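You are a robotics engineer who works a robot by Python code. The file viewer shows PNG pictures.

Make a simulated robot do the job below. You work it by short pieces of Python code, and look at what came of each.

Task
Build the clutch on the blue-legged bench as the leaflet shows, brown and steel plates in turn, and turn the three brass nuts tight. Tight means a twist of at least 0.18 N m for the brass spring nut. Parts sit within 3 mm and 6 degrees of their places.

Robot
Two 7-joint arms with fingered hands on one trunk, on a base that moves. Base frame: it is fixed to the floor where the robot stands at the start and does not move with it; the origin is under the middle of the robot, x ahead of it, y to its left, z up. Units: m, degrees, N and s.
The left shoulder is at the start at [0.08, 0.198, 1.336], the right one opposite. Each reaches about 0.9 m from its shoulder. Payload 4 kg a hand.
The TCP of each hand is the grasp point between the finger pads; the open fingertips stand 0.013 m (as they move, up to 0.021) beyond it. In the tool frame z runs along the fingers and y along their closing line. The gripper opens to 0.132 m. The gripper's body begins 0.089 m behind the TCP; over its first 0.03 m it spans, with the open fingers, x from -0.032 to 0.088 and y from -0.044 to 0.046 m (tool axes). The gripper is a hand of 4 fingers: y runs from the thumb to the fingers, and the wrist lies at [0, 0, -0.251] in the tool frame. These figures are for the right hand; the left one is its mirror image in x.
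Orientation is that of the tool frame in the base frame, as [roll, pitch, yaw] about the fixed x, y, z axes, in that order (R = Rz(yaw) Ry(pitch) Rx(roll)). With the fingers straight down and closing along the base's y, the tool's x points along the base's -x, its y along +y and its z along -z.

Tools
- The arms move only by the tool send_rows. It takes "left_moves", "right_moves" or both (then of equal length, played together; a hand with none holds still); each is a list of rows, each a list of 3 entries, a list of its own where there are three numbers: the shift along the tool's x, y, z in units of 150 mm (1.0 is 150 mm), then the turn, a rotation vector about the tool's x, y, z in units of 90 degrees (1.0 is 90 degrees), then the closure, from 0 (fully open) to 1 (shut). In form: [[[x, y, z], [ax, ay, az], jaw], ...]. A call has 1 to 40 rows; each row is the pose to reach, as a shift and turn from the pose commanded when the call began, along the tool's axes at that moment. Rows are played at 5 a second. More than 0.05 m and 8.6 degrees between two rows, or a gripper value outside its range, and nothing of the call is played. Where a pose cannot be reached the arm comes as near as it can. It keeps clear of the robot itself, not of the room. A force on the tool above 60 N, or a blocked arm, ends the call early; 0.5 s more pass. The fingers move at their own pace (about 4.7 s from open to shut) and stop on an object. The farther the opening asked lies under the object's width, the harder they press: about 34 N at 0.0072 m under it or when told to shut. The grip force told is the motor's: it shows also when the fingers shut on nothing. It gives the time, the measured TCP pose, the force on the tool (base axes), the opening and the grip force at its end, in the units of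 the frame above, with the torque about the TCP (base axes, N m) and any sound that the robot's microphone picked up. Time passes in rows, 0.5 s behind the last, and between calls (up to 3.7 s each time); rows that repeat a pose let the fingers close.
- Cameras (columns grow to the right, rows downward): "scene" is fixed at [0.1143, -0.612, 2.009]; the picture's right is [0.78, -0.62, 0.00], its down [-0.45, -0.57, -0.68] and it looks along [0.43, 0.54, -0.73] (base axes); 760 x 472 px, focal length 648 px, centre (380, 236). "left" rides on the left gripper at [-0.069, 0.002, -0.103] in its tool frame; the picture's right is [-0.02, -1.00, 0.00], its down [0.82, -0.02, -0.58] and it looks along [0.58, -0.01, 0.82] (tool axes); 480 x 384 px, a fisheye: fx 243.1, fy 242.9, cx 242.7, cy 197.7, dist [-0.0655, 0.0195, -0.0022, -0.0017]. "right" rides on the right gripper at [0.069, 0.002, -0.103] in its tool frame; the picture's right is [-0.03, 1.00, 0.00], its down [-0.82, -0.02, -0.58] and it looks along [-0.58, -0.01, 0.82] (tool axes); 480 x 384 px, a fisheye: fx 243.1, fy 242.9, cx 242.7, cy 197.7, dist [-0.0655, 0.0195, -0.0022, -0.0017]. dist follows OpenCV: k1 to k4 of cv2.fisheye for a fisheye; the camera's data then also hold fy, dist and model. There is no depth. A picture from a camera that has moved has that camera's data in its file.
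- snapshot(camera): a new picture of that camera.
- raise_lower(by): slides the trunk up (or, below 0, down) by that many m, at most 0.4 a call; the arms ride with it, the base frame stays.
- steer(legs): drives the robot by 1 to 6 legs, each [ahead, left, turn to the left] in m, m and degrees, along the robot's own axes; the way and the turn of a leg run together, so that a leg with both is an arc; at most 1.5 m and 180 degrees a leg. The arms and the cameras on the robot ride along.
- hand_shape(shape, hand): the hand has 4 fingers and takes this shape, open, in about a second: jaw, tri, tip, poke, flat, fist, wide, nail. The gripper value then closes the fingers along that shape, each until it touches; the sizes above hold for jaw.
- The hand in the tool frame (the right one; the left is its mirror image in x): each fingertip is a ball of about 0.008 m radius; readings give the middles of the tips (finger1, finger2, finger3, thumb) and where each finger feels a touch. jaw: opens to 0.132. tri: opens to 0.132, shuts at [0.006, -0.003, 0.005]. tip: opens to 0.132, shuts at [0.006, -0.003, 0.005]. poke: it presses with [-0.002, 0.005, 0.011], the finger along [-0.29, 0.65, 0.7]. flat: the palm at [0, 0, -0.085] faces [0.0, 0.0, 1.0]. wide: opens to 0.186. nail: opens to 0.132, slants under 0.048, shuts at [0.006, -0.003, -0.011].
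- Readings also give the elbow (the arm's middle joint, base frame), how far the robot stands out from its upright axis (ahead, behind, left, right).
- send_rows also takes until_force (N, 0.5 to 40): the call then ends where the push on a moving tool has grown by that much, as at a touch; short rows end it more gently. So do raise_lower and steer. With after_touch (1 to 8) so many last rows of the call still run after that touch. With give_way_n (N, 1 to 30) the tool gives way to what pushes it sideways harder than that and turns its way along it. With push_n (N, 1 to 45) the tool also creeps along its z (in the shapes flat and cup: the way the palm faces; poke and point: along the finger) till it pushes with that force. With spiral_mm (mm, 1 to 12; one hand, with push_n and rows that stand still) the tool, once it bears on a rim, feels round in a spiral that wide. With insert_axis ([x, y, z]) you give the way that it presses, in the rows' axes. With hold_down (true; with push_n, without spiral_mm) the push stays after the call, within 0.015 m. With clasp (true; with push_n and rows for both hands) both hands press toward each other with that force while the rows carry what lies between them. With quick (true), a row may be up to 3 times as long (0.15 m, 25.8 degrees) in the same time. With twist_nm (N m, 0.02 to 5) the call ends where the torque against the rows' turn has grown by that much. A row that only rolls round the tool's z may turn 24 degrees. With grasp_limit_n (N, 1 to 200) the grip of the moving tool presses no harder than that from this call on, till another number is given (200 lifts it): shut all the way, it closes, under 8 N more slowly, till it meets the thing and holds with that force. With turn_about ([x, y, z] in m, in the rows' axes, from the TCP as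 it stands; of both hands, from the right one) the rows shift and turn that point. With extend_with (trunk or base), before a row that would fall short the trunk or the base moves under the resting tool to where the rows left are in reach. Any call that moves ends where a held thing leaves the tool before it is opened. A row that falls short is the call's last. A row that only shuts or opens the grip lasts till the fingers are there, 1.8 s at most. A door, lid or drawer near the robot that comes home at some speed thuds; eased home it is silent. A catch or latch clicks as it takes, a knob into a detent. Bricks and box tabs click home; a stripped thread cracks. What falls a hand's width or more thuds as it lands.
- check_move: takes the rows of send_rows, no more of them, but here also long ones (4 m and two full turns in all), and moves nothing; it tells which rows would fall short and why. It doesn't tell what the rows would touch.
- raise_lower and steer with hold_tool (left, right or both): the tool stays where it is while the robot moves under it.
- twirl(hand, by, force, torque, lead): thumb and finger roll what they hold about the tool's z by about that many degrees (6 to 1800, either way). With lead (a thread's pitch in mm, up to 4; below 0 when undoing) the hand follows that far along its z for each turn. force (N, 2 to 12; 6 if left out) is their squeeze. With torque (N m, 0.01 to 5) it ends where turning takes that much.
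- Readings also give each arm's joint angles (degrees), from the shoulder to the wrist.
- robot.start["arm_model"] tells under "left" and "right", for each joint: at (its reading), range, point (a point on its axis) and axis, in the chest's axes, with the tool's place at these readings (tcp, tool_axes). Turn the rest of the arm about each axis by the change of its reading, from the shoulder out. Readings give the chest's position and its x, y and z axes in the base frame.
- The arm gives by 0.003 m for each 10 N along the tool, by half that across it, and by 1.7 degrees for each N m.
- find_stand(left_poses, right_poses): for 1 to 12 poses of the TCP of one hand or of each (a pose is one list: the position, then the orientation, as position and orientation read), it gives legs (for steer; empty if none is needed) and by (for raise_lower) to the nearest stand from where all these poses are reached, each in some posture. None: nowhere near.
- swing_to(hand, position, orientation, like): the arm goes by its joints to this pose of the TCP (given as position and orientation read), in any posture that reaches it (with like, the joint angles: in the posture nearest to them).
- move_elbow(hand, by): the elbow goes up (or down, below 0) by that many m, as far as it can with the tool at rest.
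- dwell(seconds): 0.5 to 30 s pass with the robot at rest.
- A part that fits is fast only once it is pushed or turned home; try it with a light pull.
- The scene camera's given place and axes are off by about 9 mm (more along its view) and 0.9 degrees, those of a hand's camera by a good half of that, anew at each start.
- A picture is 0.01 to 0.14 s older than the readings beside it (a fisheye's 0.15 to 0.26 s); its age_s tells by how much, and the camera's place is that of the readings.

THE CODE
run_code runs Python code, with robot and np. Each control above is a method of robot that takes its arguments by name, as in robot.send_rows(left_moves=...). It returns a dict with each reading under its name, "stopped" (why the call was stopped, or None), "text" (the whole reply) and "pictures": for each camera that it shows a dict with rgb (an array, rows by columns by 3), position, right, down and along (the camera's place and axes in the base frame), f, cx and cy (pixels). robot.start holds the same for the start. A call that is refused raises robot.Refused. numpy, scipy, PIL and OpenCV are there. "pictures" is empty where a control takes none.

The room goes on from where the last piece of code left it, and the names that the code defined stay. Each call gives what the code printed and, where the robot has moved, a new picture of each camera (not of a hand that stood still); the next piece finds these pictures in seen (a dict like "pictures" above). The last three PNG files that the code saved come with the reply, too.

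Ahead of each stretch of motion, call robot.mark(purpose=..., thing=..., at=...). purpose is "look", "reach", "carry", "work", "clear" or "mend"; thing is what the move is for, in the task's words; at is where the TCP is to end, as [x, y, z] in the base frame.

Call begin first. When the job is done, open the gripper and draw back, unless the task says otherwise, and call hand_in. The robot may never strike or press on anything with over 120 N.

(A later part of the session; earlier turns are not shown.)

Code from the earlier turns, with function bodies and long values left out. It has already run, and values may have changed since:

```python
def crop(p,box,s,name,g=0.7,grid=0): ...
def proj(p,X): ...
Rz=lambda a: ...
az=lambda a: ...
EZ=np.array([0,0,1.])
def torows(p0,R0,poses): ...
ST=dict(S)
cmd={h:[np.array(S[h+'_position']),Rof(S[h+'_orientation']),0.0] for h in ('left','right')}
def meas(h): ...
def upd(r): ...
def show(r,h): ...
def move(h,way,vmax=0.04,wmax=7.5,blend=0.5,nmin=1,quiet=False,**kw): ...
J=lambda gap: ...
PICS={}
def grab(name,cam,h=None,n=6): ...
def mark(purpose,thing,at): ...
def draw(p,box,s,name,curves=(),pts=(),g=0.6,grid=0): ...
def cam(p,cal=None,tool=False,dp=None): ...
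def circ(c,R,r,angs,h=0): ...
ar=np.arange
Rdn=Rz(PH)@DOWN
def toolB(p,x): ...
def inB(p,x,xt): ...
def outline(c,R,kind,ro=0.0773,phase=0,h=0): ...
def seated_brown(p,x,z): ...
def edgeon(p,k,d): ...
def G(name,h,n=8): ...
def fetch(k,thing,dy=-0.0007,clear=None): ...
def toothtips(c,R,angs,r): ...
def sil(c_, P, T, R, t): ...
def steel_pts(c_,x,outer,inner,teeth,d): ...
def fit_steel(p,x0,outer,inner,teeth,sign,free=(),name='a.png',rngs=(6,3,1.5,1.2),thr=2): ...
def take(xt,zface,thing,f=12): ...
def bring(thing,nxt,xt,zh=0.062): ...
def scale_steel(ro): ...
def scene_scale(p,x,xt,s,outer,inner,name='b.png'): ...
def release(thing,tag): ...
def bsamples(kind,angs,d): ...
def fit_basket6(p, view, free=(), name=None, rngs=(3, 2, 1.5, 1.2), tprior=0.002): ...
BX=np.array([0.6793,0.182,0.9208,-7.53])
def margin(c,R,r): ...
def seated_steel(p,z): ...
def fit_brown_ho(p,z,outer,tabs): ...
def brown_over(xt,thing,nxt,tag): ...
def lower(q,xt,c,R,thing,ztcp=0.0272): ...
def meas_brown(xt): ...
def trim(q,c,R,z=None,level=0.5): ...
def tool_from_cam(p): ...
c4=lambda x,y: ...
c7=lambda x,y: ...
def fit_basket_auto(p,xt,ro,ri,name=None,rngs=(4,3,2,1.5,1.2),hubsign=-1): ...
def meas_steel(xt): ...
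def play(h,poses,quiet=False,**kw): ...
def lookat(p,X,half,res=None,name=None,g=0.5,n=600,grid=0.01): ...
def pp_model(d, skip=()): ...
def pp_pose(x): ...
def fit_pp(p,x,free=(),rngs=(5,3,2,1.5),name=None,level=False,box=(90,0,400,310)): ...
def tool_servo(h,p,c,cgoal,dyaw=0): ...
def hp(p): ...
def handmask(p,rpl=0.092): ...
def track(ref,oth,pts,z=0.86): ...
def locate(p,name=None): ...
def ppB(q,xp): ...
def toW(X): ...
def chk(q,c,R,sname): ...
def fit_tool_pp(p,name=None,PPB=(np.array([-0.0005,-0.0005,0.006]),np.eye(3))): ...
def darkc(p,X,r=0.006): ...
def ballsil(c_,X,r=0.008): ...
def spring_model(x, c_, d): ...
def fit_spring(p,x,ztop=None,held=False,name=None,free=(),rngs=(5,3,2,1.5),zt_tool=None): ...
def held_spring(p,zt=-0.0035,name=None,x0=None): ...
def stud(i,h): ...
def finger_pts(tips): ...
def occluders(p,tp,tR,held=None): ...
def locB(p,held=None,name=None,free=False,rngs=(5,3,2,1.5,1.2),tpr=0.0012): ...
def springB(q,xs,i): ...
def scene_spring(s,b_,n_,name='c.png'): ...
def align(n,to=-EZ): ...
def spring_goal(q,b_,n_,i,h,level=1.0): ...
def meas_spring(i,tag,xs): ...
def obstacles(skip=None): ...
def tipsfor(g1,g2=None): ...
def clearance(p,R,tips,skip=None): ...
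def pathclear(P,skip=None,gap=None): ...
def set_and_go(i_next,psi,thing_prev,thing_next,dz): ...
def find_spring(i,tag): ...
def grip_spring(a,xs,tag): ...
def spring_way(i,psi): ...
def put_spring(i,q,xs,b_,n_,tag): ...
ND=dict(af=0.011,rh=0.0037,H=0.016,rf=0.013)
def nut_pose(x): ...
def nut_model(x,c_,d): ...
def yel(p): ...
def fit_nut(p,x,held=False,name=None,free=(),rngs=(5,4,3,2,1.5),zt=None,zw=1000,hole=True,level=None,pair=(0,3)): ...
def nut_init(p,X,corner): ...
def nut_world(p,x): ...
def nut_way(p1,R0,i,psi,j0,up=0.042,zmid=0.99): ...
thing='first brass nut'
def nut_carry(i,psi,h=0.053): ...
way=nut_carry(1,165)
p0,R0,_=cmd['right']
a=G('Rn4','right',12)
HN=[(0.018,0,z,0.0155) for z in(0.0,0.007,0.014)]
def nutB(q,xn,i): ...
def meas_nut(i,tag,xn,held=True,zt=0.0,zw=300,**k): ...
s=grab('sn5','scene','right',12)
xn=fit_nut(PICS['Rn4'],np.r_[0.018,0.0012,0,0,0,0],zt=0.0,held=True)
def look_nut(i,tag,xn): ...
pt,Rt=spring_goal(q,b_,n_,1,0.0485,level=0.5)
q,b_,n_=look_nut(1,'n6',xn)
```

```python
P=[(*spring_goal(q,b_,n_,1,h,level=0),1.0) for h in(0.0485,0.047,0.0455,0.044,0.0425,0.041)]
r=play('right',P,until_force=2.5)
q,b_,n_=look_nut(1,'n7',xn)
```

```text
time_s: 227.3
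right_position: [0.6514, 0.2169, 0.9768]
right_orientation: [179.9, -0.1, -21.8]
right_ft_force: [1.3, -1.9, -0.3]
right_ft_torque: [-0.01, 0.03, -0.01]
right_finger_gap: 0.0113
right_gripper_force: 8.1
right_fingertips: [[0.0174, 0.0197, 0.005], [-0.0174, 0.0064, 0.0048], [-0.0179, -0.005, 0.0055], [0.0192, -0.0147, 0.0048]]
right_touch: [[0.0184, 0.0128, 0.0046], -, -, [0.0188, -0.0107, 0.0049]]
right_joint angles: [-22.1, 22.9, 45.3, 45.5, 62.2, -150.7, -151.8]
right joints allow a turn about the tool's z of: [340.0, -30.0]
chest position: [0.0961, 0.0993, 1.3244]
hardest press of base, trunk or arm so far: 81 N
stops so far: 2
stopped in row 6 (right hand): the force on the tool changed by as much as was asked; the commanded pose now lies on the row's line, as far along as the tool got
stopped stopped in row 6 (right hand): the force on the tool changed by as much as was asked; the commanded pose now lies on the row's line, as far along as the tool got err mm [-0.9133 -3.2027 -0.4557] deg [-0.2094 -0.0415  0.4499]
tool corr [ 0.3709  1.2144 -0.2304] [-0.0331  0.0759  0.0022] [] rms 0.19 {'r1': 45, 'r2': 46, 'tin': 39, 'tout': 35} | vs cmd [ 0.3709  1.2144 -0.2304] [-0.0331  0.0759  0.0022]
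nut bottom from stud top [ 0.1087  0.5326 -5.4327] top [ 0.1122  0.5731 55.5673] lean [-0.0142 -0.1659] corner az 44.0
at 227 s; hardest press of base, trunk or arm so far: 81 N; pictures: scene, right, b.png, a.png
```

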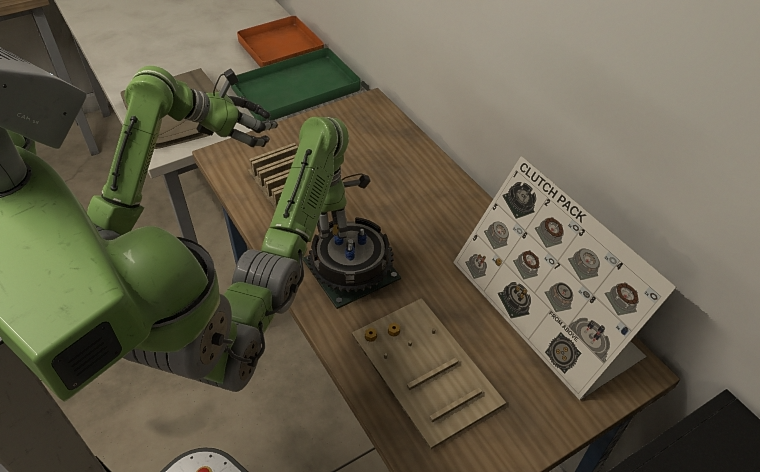

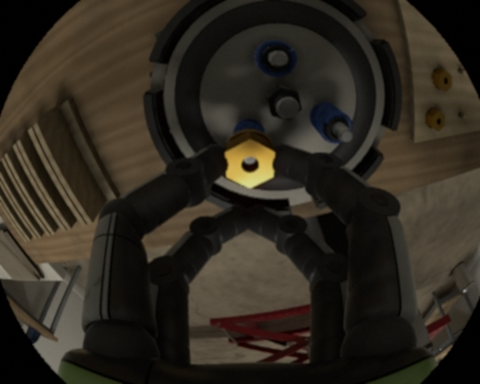

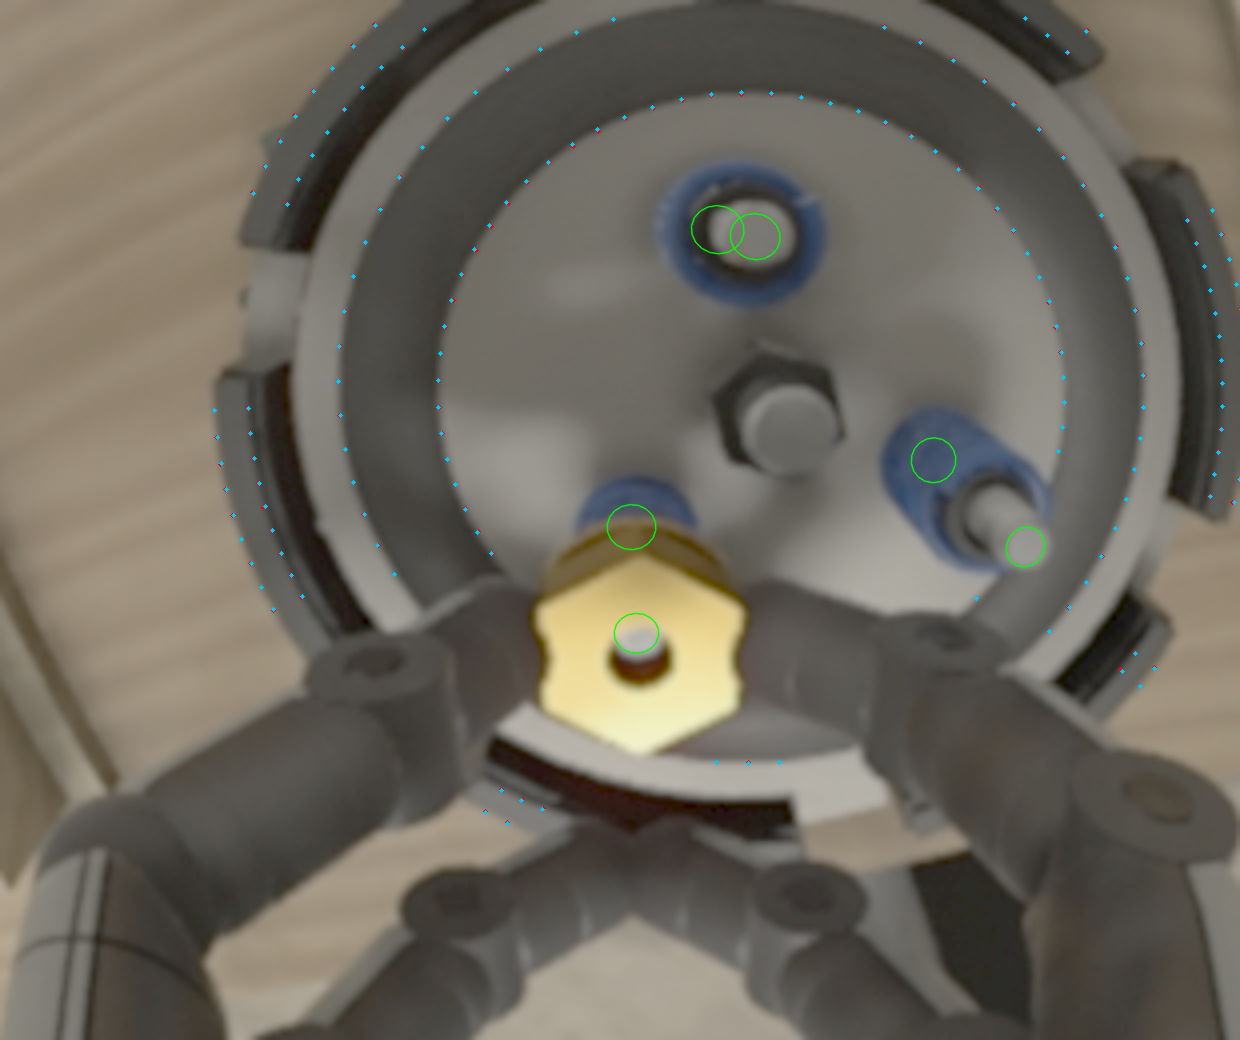

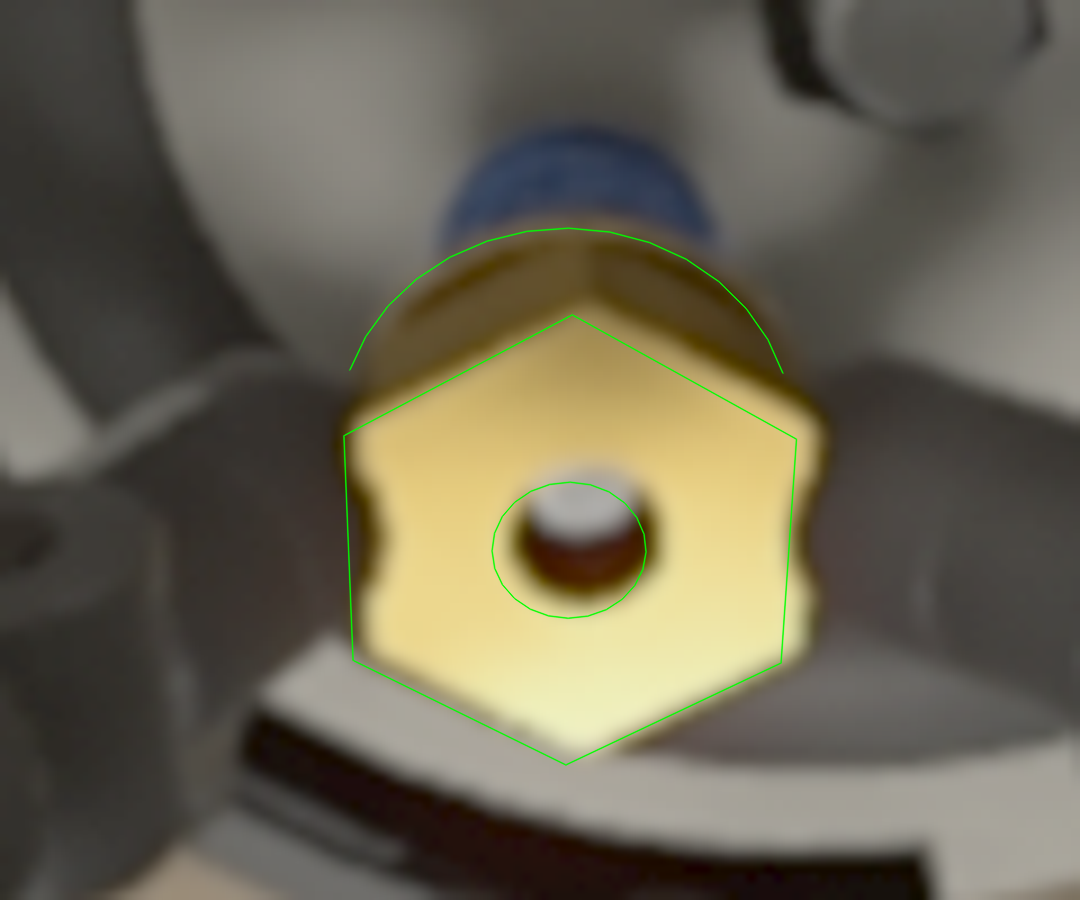

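```python
def axis_torque(pin=(0.0185,0.0015,0)):
    p,R=meas('right'); F=np.array(ST['right_ft_force']); T=np.array(ST['right_ft_torque']); return (T+np.cross(-R@np.array(pin),F))[2]
p0,R0,_=cmd['right']; p1=p0+R0@np.array([0.0005,0.0009,0])
mark('work',thing,p1-[0,0,0.004])
r=play('right',[(p1,R0,1.0)]*5,push_n=3); print(r['text'][-500:])
q,b_,n_=look_nut(1,'n8',xn)
```

```text
time_s: 228.5
right_position: [0.6512, 0.218, 0.9759]
right_orientation: [179.8, -0.3, -21.9]
right_ft_force: [0.4, -1.4, 2.8]
right_mean force: [0.44, -1.61, 2.09]
right_ft_torque: [-0.05, -0.03, -0.05]
right_finger_gap: 0.0114
right_gripper_force: 12.2
right_fingertips: [[0.0184, 0.0183, 0.0047], [-0.0172, 0.0063, 0.004], [-0.0179, -0.005, 0.0055], [0.0192, -0.0147, 0.0048]]
right_touch: [[0.0187, 0.0128, 0.0044], -, -, [0.0181, -0.0101, 0.0054]]
right_joint angles: [-22.1, 22.9, 44.9, 45.8, 61.8, -150.3, -152.1]
right joints allow a turn about the tool's z of: [340.0, -30.0]
chest position: [0.0953, 0.0992, 1.3245]
hardest press of base, trunk or arm so far: 81 N
stops so far: 2
stopped None err mm [-0.33    2.1213 -0.9024] deg [-0.1673 -0.1484 -0.1003]
]]
right_joint angles: [-22.1, 22.9, 44.9, 45.8, 61.8, -150.3, -152.1]
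right_elbow: [0.4063, 0.0543, 1.1374]
right joints allow a turn about the tool's z of: [340.0, -30.0]
trunk travel left (down, up): [-0.733, 0.107]
robot x, y, heading: [0.0916, 0.0947, 11.8]
stands out: [0.655, 0.275, 0.297, 0.286]
chest position: [0.0953, 0.0992, 1.3245]
chest axes: [[0.9785, 0.2064, -0.0019], [-0.2064, 0.9785, -0.0003], [0.0017, 0.0007, 1.0]]
hardest press of base, trunk or arm so far: 81 N
stops so far: 2
tool corr [ 0.7729  0.0543 -0.178 ] [-0.0185  0.0689  0.0019] [] rms 0.18 {'r1': 44, 'r2': 46, 'tin': 38, 'tout': 34} | vs cmd [ 0.7729  0.0543 -0.178 ] [-0.0185  0.0689  0.0019]
nut bottom from stud top [ 0.3499  0.4369 -6.215 ] top [ 0.3109  0.5095 54.7847] lean [ 0.1595 -0.2972] corner az 43.9
at 229 s; hardest press of base, trunk or arm so far: 81 N; pictures: scene, b.png, a.png
```

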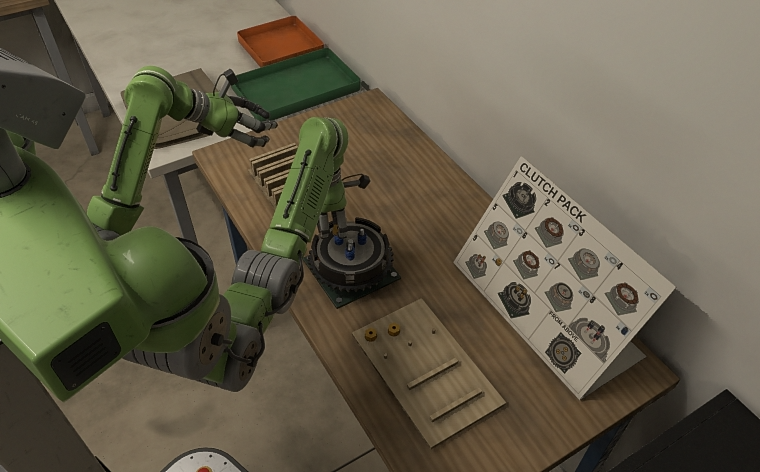

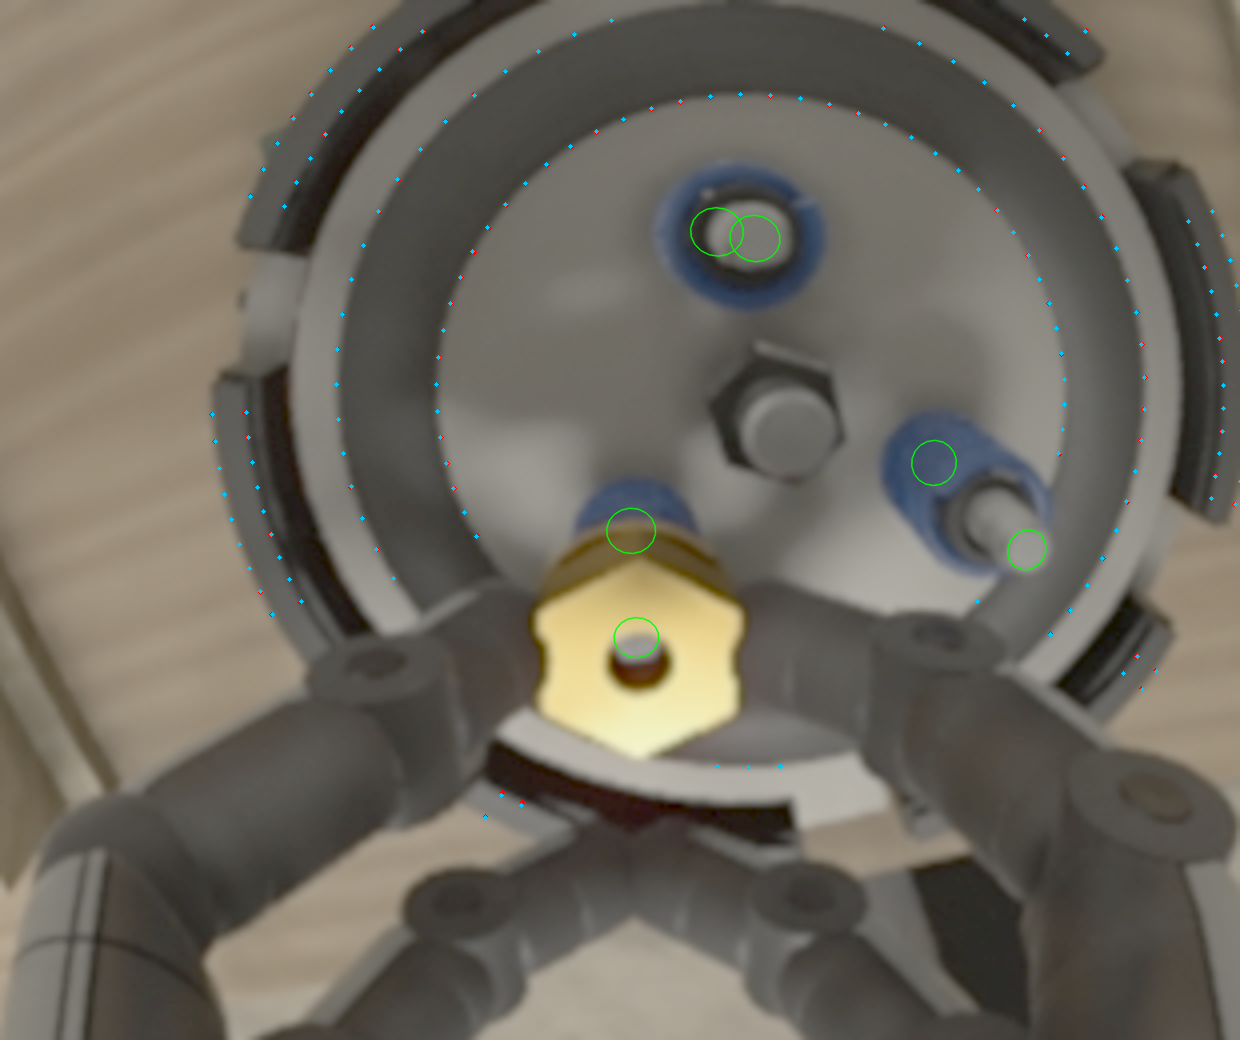

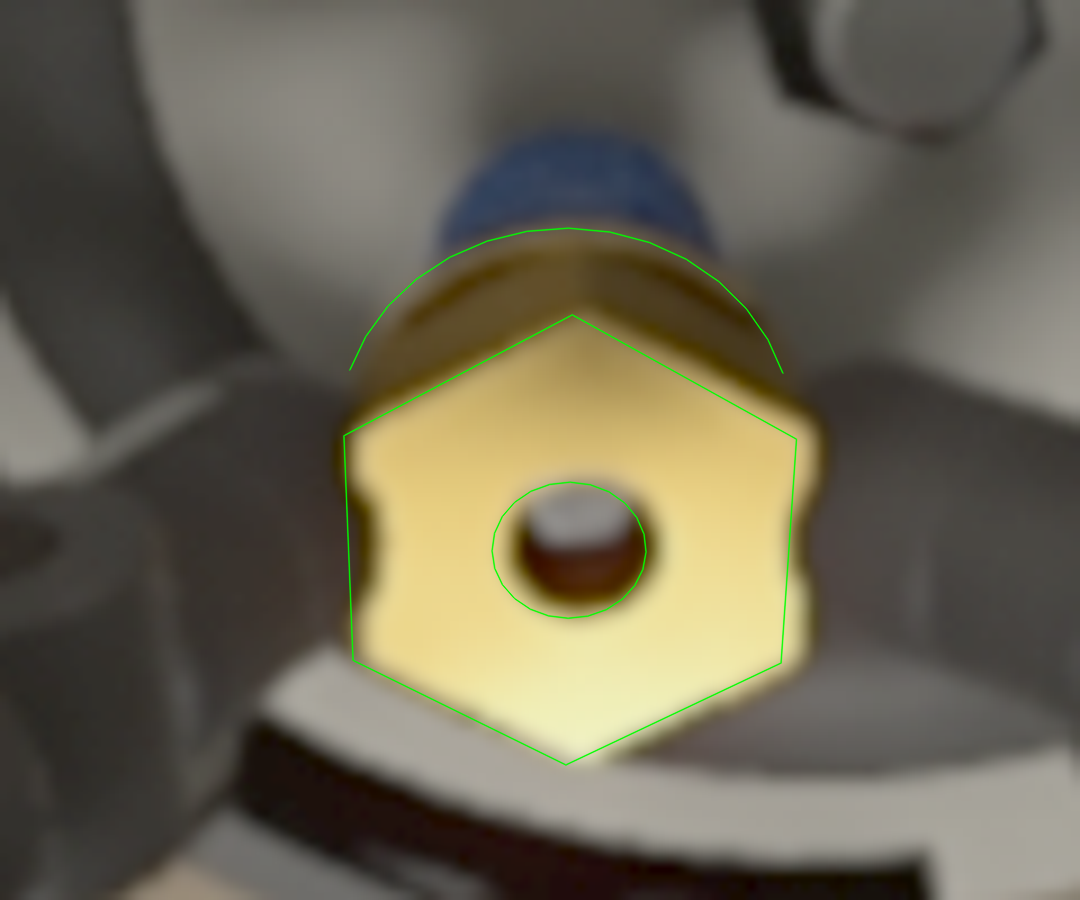

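```python
def angles(total,step=22.,first=8.):
    # eased roll
    s=np.sign(total); T=abs(total); n=max(1,int(np.ceil((T-2*first)/step))) if T>2*first else 0
    d=[first]+[(T-2*first)/n]*n+[first] if n else [T/2,T/2]
    return s*np.cumsum(d)
def about(p0,R0,pin,a,sh=(0,0,0)):
    R=R0@Rz(a); return p0+R0@(np.array(pin)+sh)-R@np.array(pin),R
def psi_now(): R=Rdn.T@cmd['right'][1]; return -np.degrees(np.arctan2(R[1,0],R[0,0]))
def turn(i,angs,pin,sh=(0,0,0),jaw=1.0,**kw):
    p0,R0,_=cmd['right']; P=[(*about(p0,R0,pin,a,sh),jaw) for a in angs]
    ck=robot.check_move(right_moves=torows(p0,R0,P))['text']; assert 'every row' in ck,ck
    r=upd(robot.send_rows(right_moves=[[list(np.array(sh)/0.15),[0,0,float(a)/90],jaw] for a in angs],turn_about=[float(v) for v in pin],**kw))
    cmd['right']=[*meas('right'),jaw]; show(r,'right'); print('stopped',r['stopped'],'axis torque %.3f'%axis_torque(pin),'psi %.1f'%psi_now())
    if 'leant' in r['text'] or 'out of reach' in r['text']: print(r['text']); raise RuntimeError('stop')
    return r
pin=(0.018,0.0015,0)
p0,R0,_=cmd['right']; print(pathclear([(*about(p0,R0,pin,a,(0,0,0.001)),1.0) for a in ar(0,181,5)],['stud1','sp1'],gap=(0.017,-0.004)))
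r=turn(1,angles(180,18),pin,push_n=3,twist_nm=0.25)
q,b_,n_=look_nut(1,'n9',xn)
```

```text
(np.float64(3.7), 'stud0')
Traceback (most recent call last):
  File "code119", line 18, in <module>
    r=turn(1,angles(180,18),pin,push_n=3,twist_nm=0.25)
  File "code119", line 11, in turn
    ck=robot.check_move(right_moves=torows(p0,R0,P))['text']; assert 'every row' in ck,ck
                                                                     ^^^^^^^^^^^^^^^^^
AssertionError: right hand would fall short: row 12 (row 12: joint 6, 7 at its end (1 is at the shoulder); short by 0.002 m and 151.0 degrees; another posture of the arm reaches the last pose; with extend_with the robot looks for a place from which the rows are in reach)
right fingertips at the last pose, as now bent (base frame): [[0.673, 0.225, 0.97], [0.702, 0.2, 0.97], [0.698, 0.19, 0.969], [0.66, 0.195, 0.97]]
at 229 s; hardest press of base, trunk or arm so far: 81 N; pictures: scene
```

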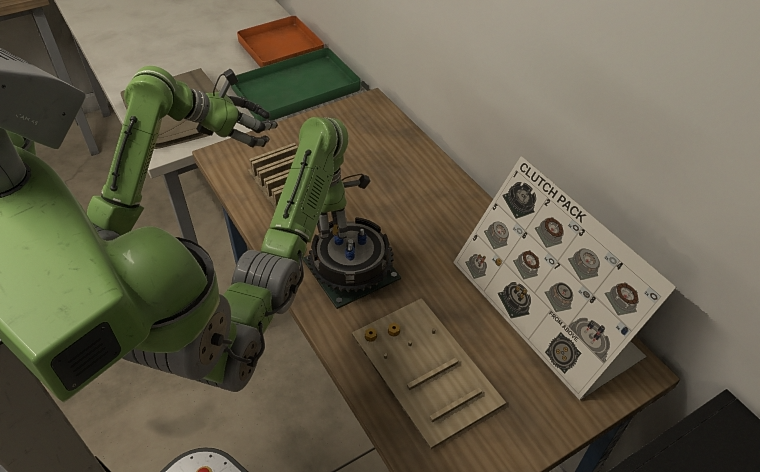

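```python
def rollrows(angs,pin,shs,jaws):
    return [[list(map(float,(np.array(pin)+sh-Rz(a)@np.array(pin))/0.15)),[0,0,float(a)/90],float(j)] for a,sh,j in zip(angs,shs,jaws)]
def turn(angs,pin,sh=(0,0,0),jaw=1.0,quiet=False,**kw):
    p0,R0,_=cmd['right']; n=len(angs); shs=np.broadcast_to(np.array(sh,float),(n,3)); jaws=np.broadcast_to(jaw,(n,))
    ck=robot.check_move(right_moves=rollrows(angs,pin,shs,jaws))['text']; assert 'every row' in ck,ck
    r=upd(robot.send_rows(right_moves=[[list(map(float,s_/0.15)),[0,0,float(a)/90],float(j)] for a,s_,j in zip(angs,shs,jaws)],turn_about=[float(v) for v in pin],**kw))
    pe,Re=about(p0,R0,pin,angs[-1],shs[-1])
    cmd['right']=[*meas('right'),float(jaws[-1])] if r['stopped'] or 'push_n' in kw else [pe,Re,float(jaws[-1])]
    if not quiet: show(r,'right')
    print('t',r['time_s'],'stopped',r['stopped'],'F',r['right_ft_force'],'axis torque %.3f'%axis_torque(pin),'psi %.1f'%psi_now(),'grip',r['right_gripper_force'],[l for l in r['text'].split('\n') if 'sound' in l or 'heard' in l])
    if 'leant' in r['text'] or 'out of reach' in r['text']: print(r['text']); raise RuntimeError('stop')
    return r
r=turn(angles(180,18),pin,push_n=3,twist_nm=0.25)
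q,b_,n_=look_nut(1,'n9',xn)
```

```text
Traceback (most recent call last):
  File "code120", line 13, in <module>
    r=turn(angles(180,18),pin,push_n=3,twist_nm=0.25)
  File "code120", line 6, in turn
    r=upd(robot.send_rows(right_moves=[[list(map(float,s_/0.15)),[0,0,float(a)/90],float(j)] for a,s_,j in zip(angs,shs,jaws)],turn_about=[float(v) for v in pin],**kw))
          ~~~~~~~~~~~~~~~^^^^^^^^^^^^^^^^^^^^^^^^^^^^^^^^^^^^^^^^^^^^^^^^^^^^^^^^^^^^^^^^^^^^^^^^^^^^^^^^^^^^^^^^^^^^^^^^^^^^^^^^^^^^^^^^^^^^^^^^^^^^^^^^^^^^^^^^^^^^^^
Refused: row 2 steps farther than a row can; nothing moved
at 229 s; hardest press of base, trunk or arm so far: 81 N; pictures: scene
```

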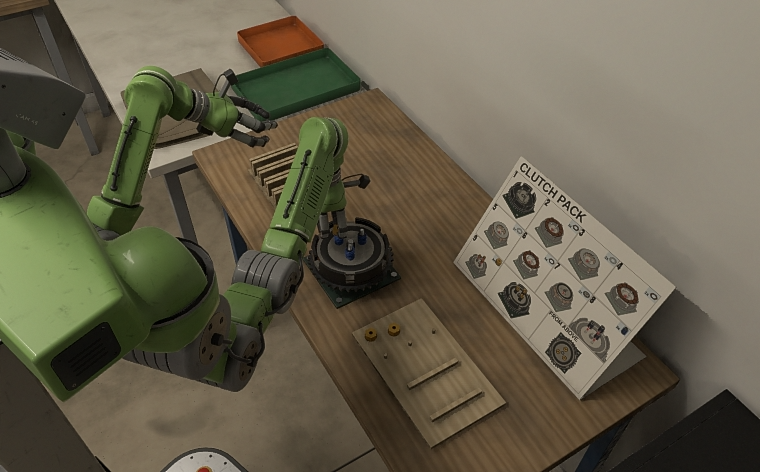

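```python
r=turn(angles(180,8.4,5),pin,push_n=3,twist_nm=0.25)
q,b_,n_=look_nut(1,'n9',xn)
```

```text
time_s: 233.6
right_position: [0.6823, 0.2009, 0.9755]
right_orientation: [180.0, -0.2, 158.1]
right_ft_force: [0.2, 0.1, 2.2]
right_ft_torque: [0.02, 0.06, -0.04]
right_finger_gap: 0.0114
right_gripper_force: 12.0
right_fingertips: [[0.0184, 0.0183, 0.0047], [-0.0178, 0.0056, 0.005], [-0.0179, -0.005, 0.0055], [0.0174, -0.0163, 0.0048]]
right_touch: [[0.0172, 0.0129, 0.0044], -, -, [0.0182, -0.01, 0.0043]]
right_joint angles: [-18.6, 26.0, 66.0, 7.4, 43.1, -123.4, 5.4]
right joints allow a turn about the tool's z of: [160.0, -200.0]
chest position: [0.0958, 0.0995, 1.3245]
hardest press of base, trunk or arm so far: 81 N
stops so far: 2
t 233.6 stopped None F [0.2, 0.1, 2.2] axis torque -0.037 psi -14.7 grip 12.0 []
tool corr [ 1.5946  0.9824 -0.5879] [ 0.0369 -0.0273  0.0011] [] rms 0.23 {'r1': 38, 'r2': 38, 'tin': 24, 'tout': 24} | vs cmd [ 1.5946  0.9824 -0.5879] [ 0.0369 -0.0273  0.0011]
nut bottom from stud top [-0.2157  0.0261 -7.0465] top [-0.1776  0.0038 53.9534] lean [-0.1559  0.0914] corner az 43.9
at 234 s; hardest press of base, trunk or arm so far: 81 N; pictures: scene, right, b.png, a.png
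```

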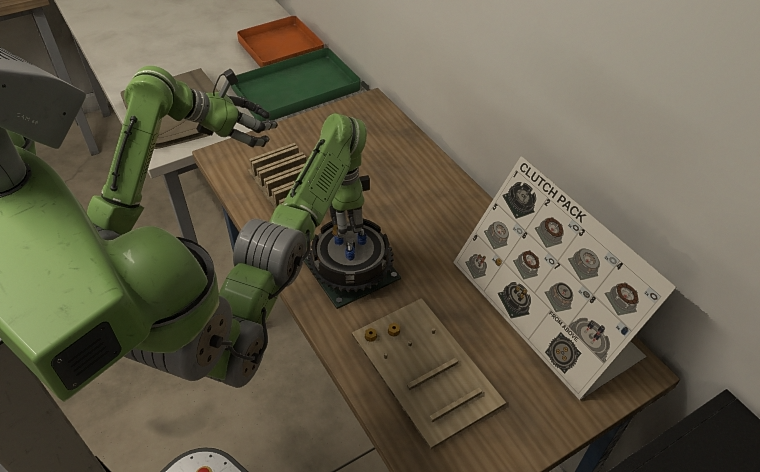

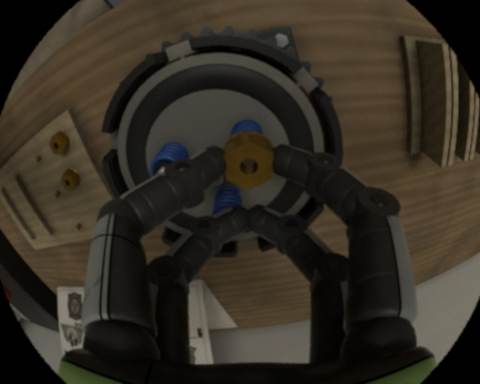

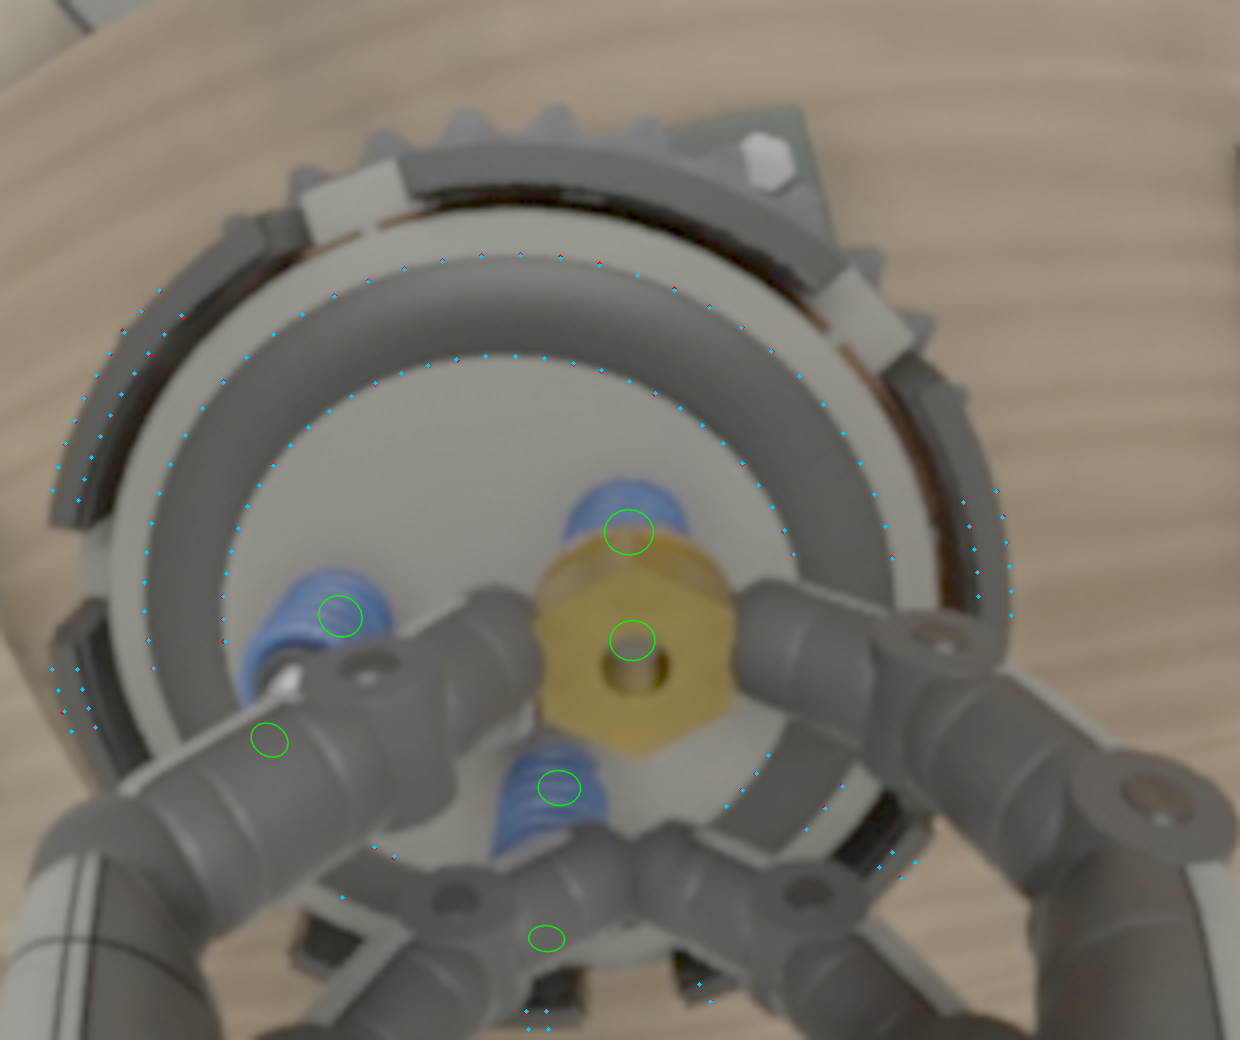

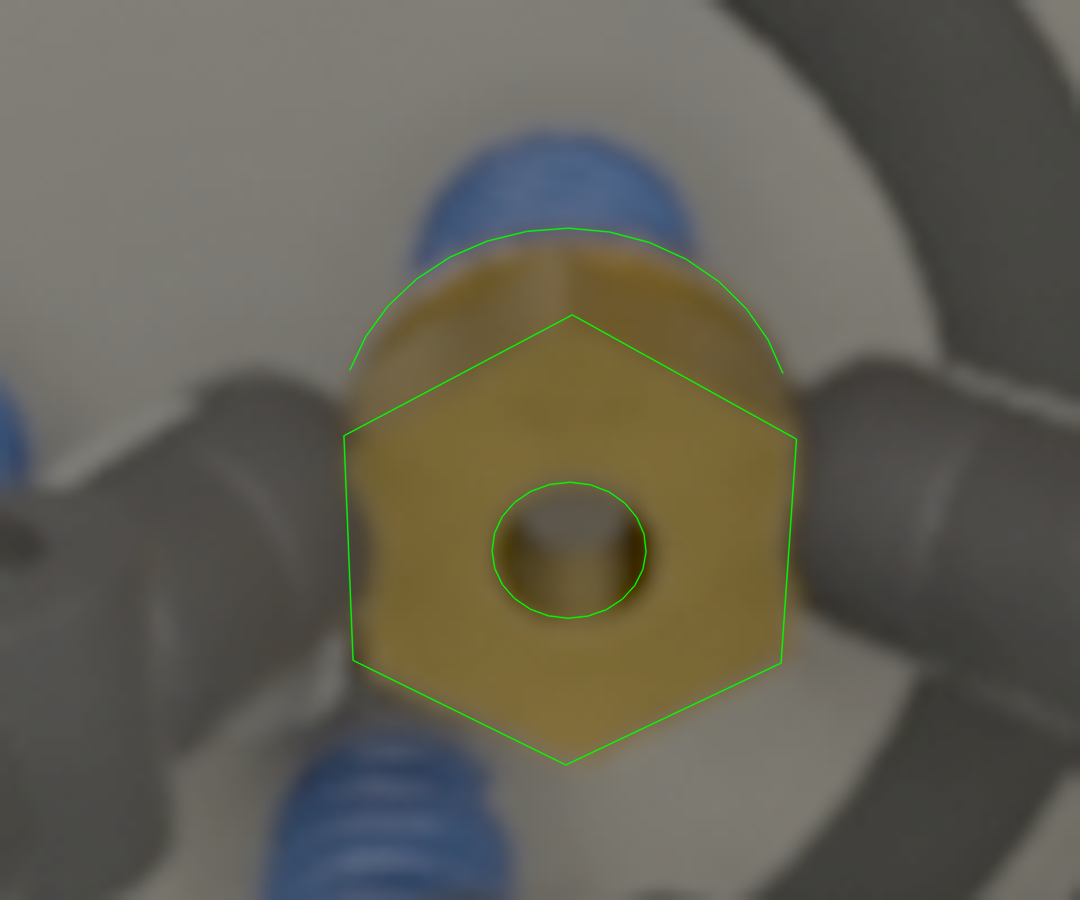

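```python
JO=J(0.032)
def back_rows(total,lift=0.008,dz=0.0,step=22.):
    a=-angles(total,step,8.); a=np.r_[0,a]; n=len(a)
    z=np.full(n,-lift); z[0]=-lift*0.6; z[-1]=dz; z[-2]=-lift*0.3; z[-3]=-lift*0.75
    return a,np.c_[np.zeros((n,2)),z]
def swing_back(i,total,lift=0.008,dz=0.0,end=(0,0)):
    p0,R0,_=cmd['right']; a,sh=back_rows(total,lift,dz); sh[:,:2]+=np.outer(np.linspace(0,1,len(a)),end)
    t=np.linspace(-1,len(a)-1,60); f=lambda v:np.interp(t,ar(-1,len(a)),np.r_[0,v])
    cl=pathclear([(*about(p0,R0,PIN0,aa,(0,0,zz)),JO) for aa,zz in zip(f(a),f(sh[:,2]))],['stud%d'%i,'sp%d'%i,'nut%d'%i]); print('clear',cl); assert cl[0]>0.8
    play('right',[(p0,R0,JO)],quiet=True)
    return turn(a,PIN0,sh,JO,quiet=True,quick=True)
PIN0=(0.018,0.001,0)
r=swing_back(1,180)
q,xn,b_,n_=meas_nut(1,'n10',np.r_[0.018,0.001,0,0,0,0],held=False,zt=0.0,zw=100)
def stud_in_tool(q,i,h): return q['tR'].T@(stud(i,h)-q['tp'])
print(stud_in_tool(q,1,0.054)*1e3,ST['right_fingertips'])
```

```text
clear (np.float64(3.7), 'stud0')
t 237.5 stopped None F [0.5, 0.0, -0.1] axis torque 0.036 psi 165.3 grip 0.0 []
nut top in tool [18.547   1.0339 -1.2355] rot [ 0.1056  0.0706 -0.1964] {} rms 0.40 {'bot': 12, 'hole': 24, 'in': 14, 'sil': 18}
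tool corr [-0.3594 -0.0387 -0.1453] [0.0057 0.075  0.0017] [] rms 0.20 {'r1': 45, 'r2': 45, 'tin': 45, 'tout': 40} | vs cmd [ 1.3965  0.5781 -0.3709] [-0.1243  0.0196  0.0021]
nut bottom from stud top [ 0.1185 -0.8229 -5.3631] top [ 0.1435 -0.8249 55.6369] lean [-0.1023  0.0085] corner az 45.4
[18.2082  0.2669  0.4007] [[0.0183, 0.0238, 0.0055], [-0.0175, 0.0243, 0.0049], [-0.0185, -0.0235, 0.0056], [0.0179, -0.0236, 0.0051]]
at 238 s; hardest press of base, trunk or arm so far: 81 N; pictures: scene, right, a.png, b.png
```

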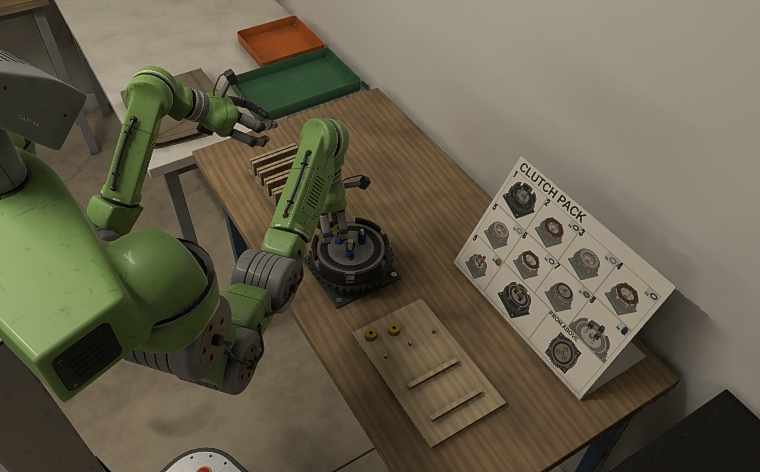

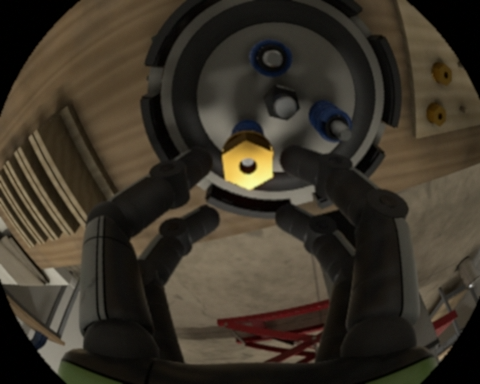

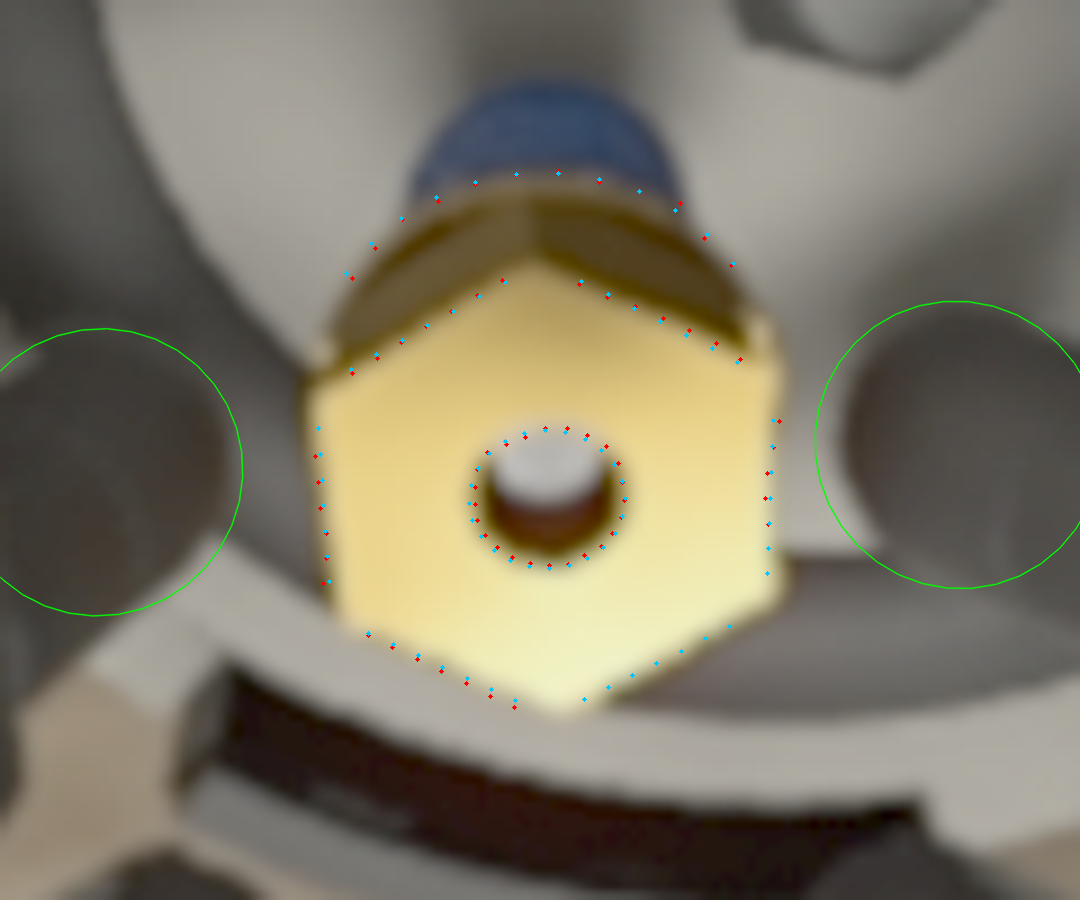

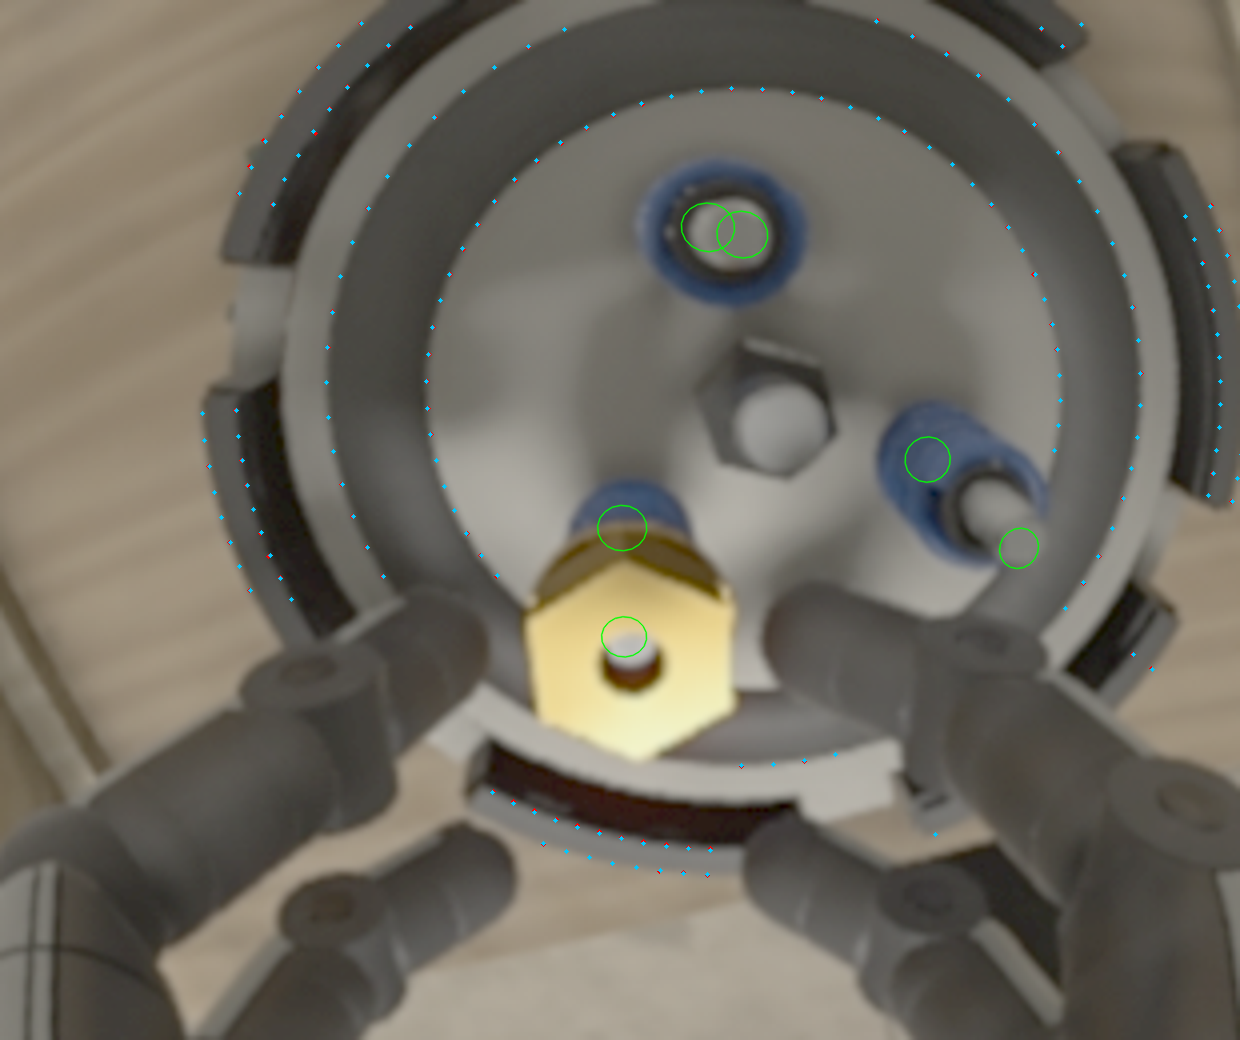

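```python
def pinch(sh=(0,0,0),yaw=0,force=12,pin=None):
    p0,R0,j=cmd['right']; p1,R1=about(p0,R0,PIN0,yaw,np.array(sh)); P=[(p1,R1,j)] if np.linalg.norm(sh)>0 or yaw else []
    return play('right',P+[(p1,R1,1.0)],quiet=True,grasp_limit_n=force)
def stroke(total,pin,pitch=0.00125,step=16.,tw=0.2,**kw):
    a=angles(total,step,8. if step>8.6 else 5.); sh=np.c_[np.zeros((len(a),2)),a/360*pitch]
    return turn(a,pin,sh,1.0,quiet=True,twist_nm=tw,**({'quick':True} if step>8.6 else {}),**kw)
mark('work',thing,cmd['right'][0])
r=pinch(); print(r['right_gripper_force'],r['right_ft_force'],r['right_touch'])
r=stroke(180,PIN0)
q,b_,n_=look_nut(1,'n11',np.r_[0.018,0.001,0,0,0,0])
```

```text
11.5 [-0.3, -0.4, -0.3] [[0.0182, 0.0129, 0.0042], None, None, [0.0179, -0.0095, 0.0036]]
t 243.3 stopped None F [1.6, -1.8, 0.6] axis torque 0.033 psi -14.6 grip 11.5 []
tool corr [ 1.0062 -0.0663 -1.7066] [ 0.0425 -0.0346  0.0009] [] rms 0.21 {'r1': 38, 'r2': 39, 'tin': 23, 'tout': 26} | vs cmd [ 2.6082  1.4329 -1.6816] [-0.1804 -0.0525 -0.0986]
nut bottom from stud top [ 0.6851  0.3481 -8.5828] top [ 0.714   0.3779 52.4172] lean [-0.1181 -0.122 ] corner az 45.5
at 243 s; hardest press of base, trunk or arm so far: 81 N; pictures: scene, right, b.png, a.png
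```

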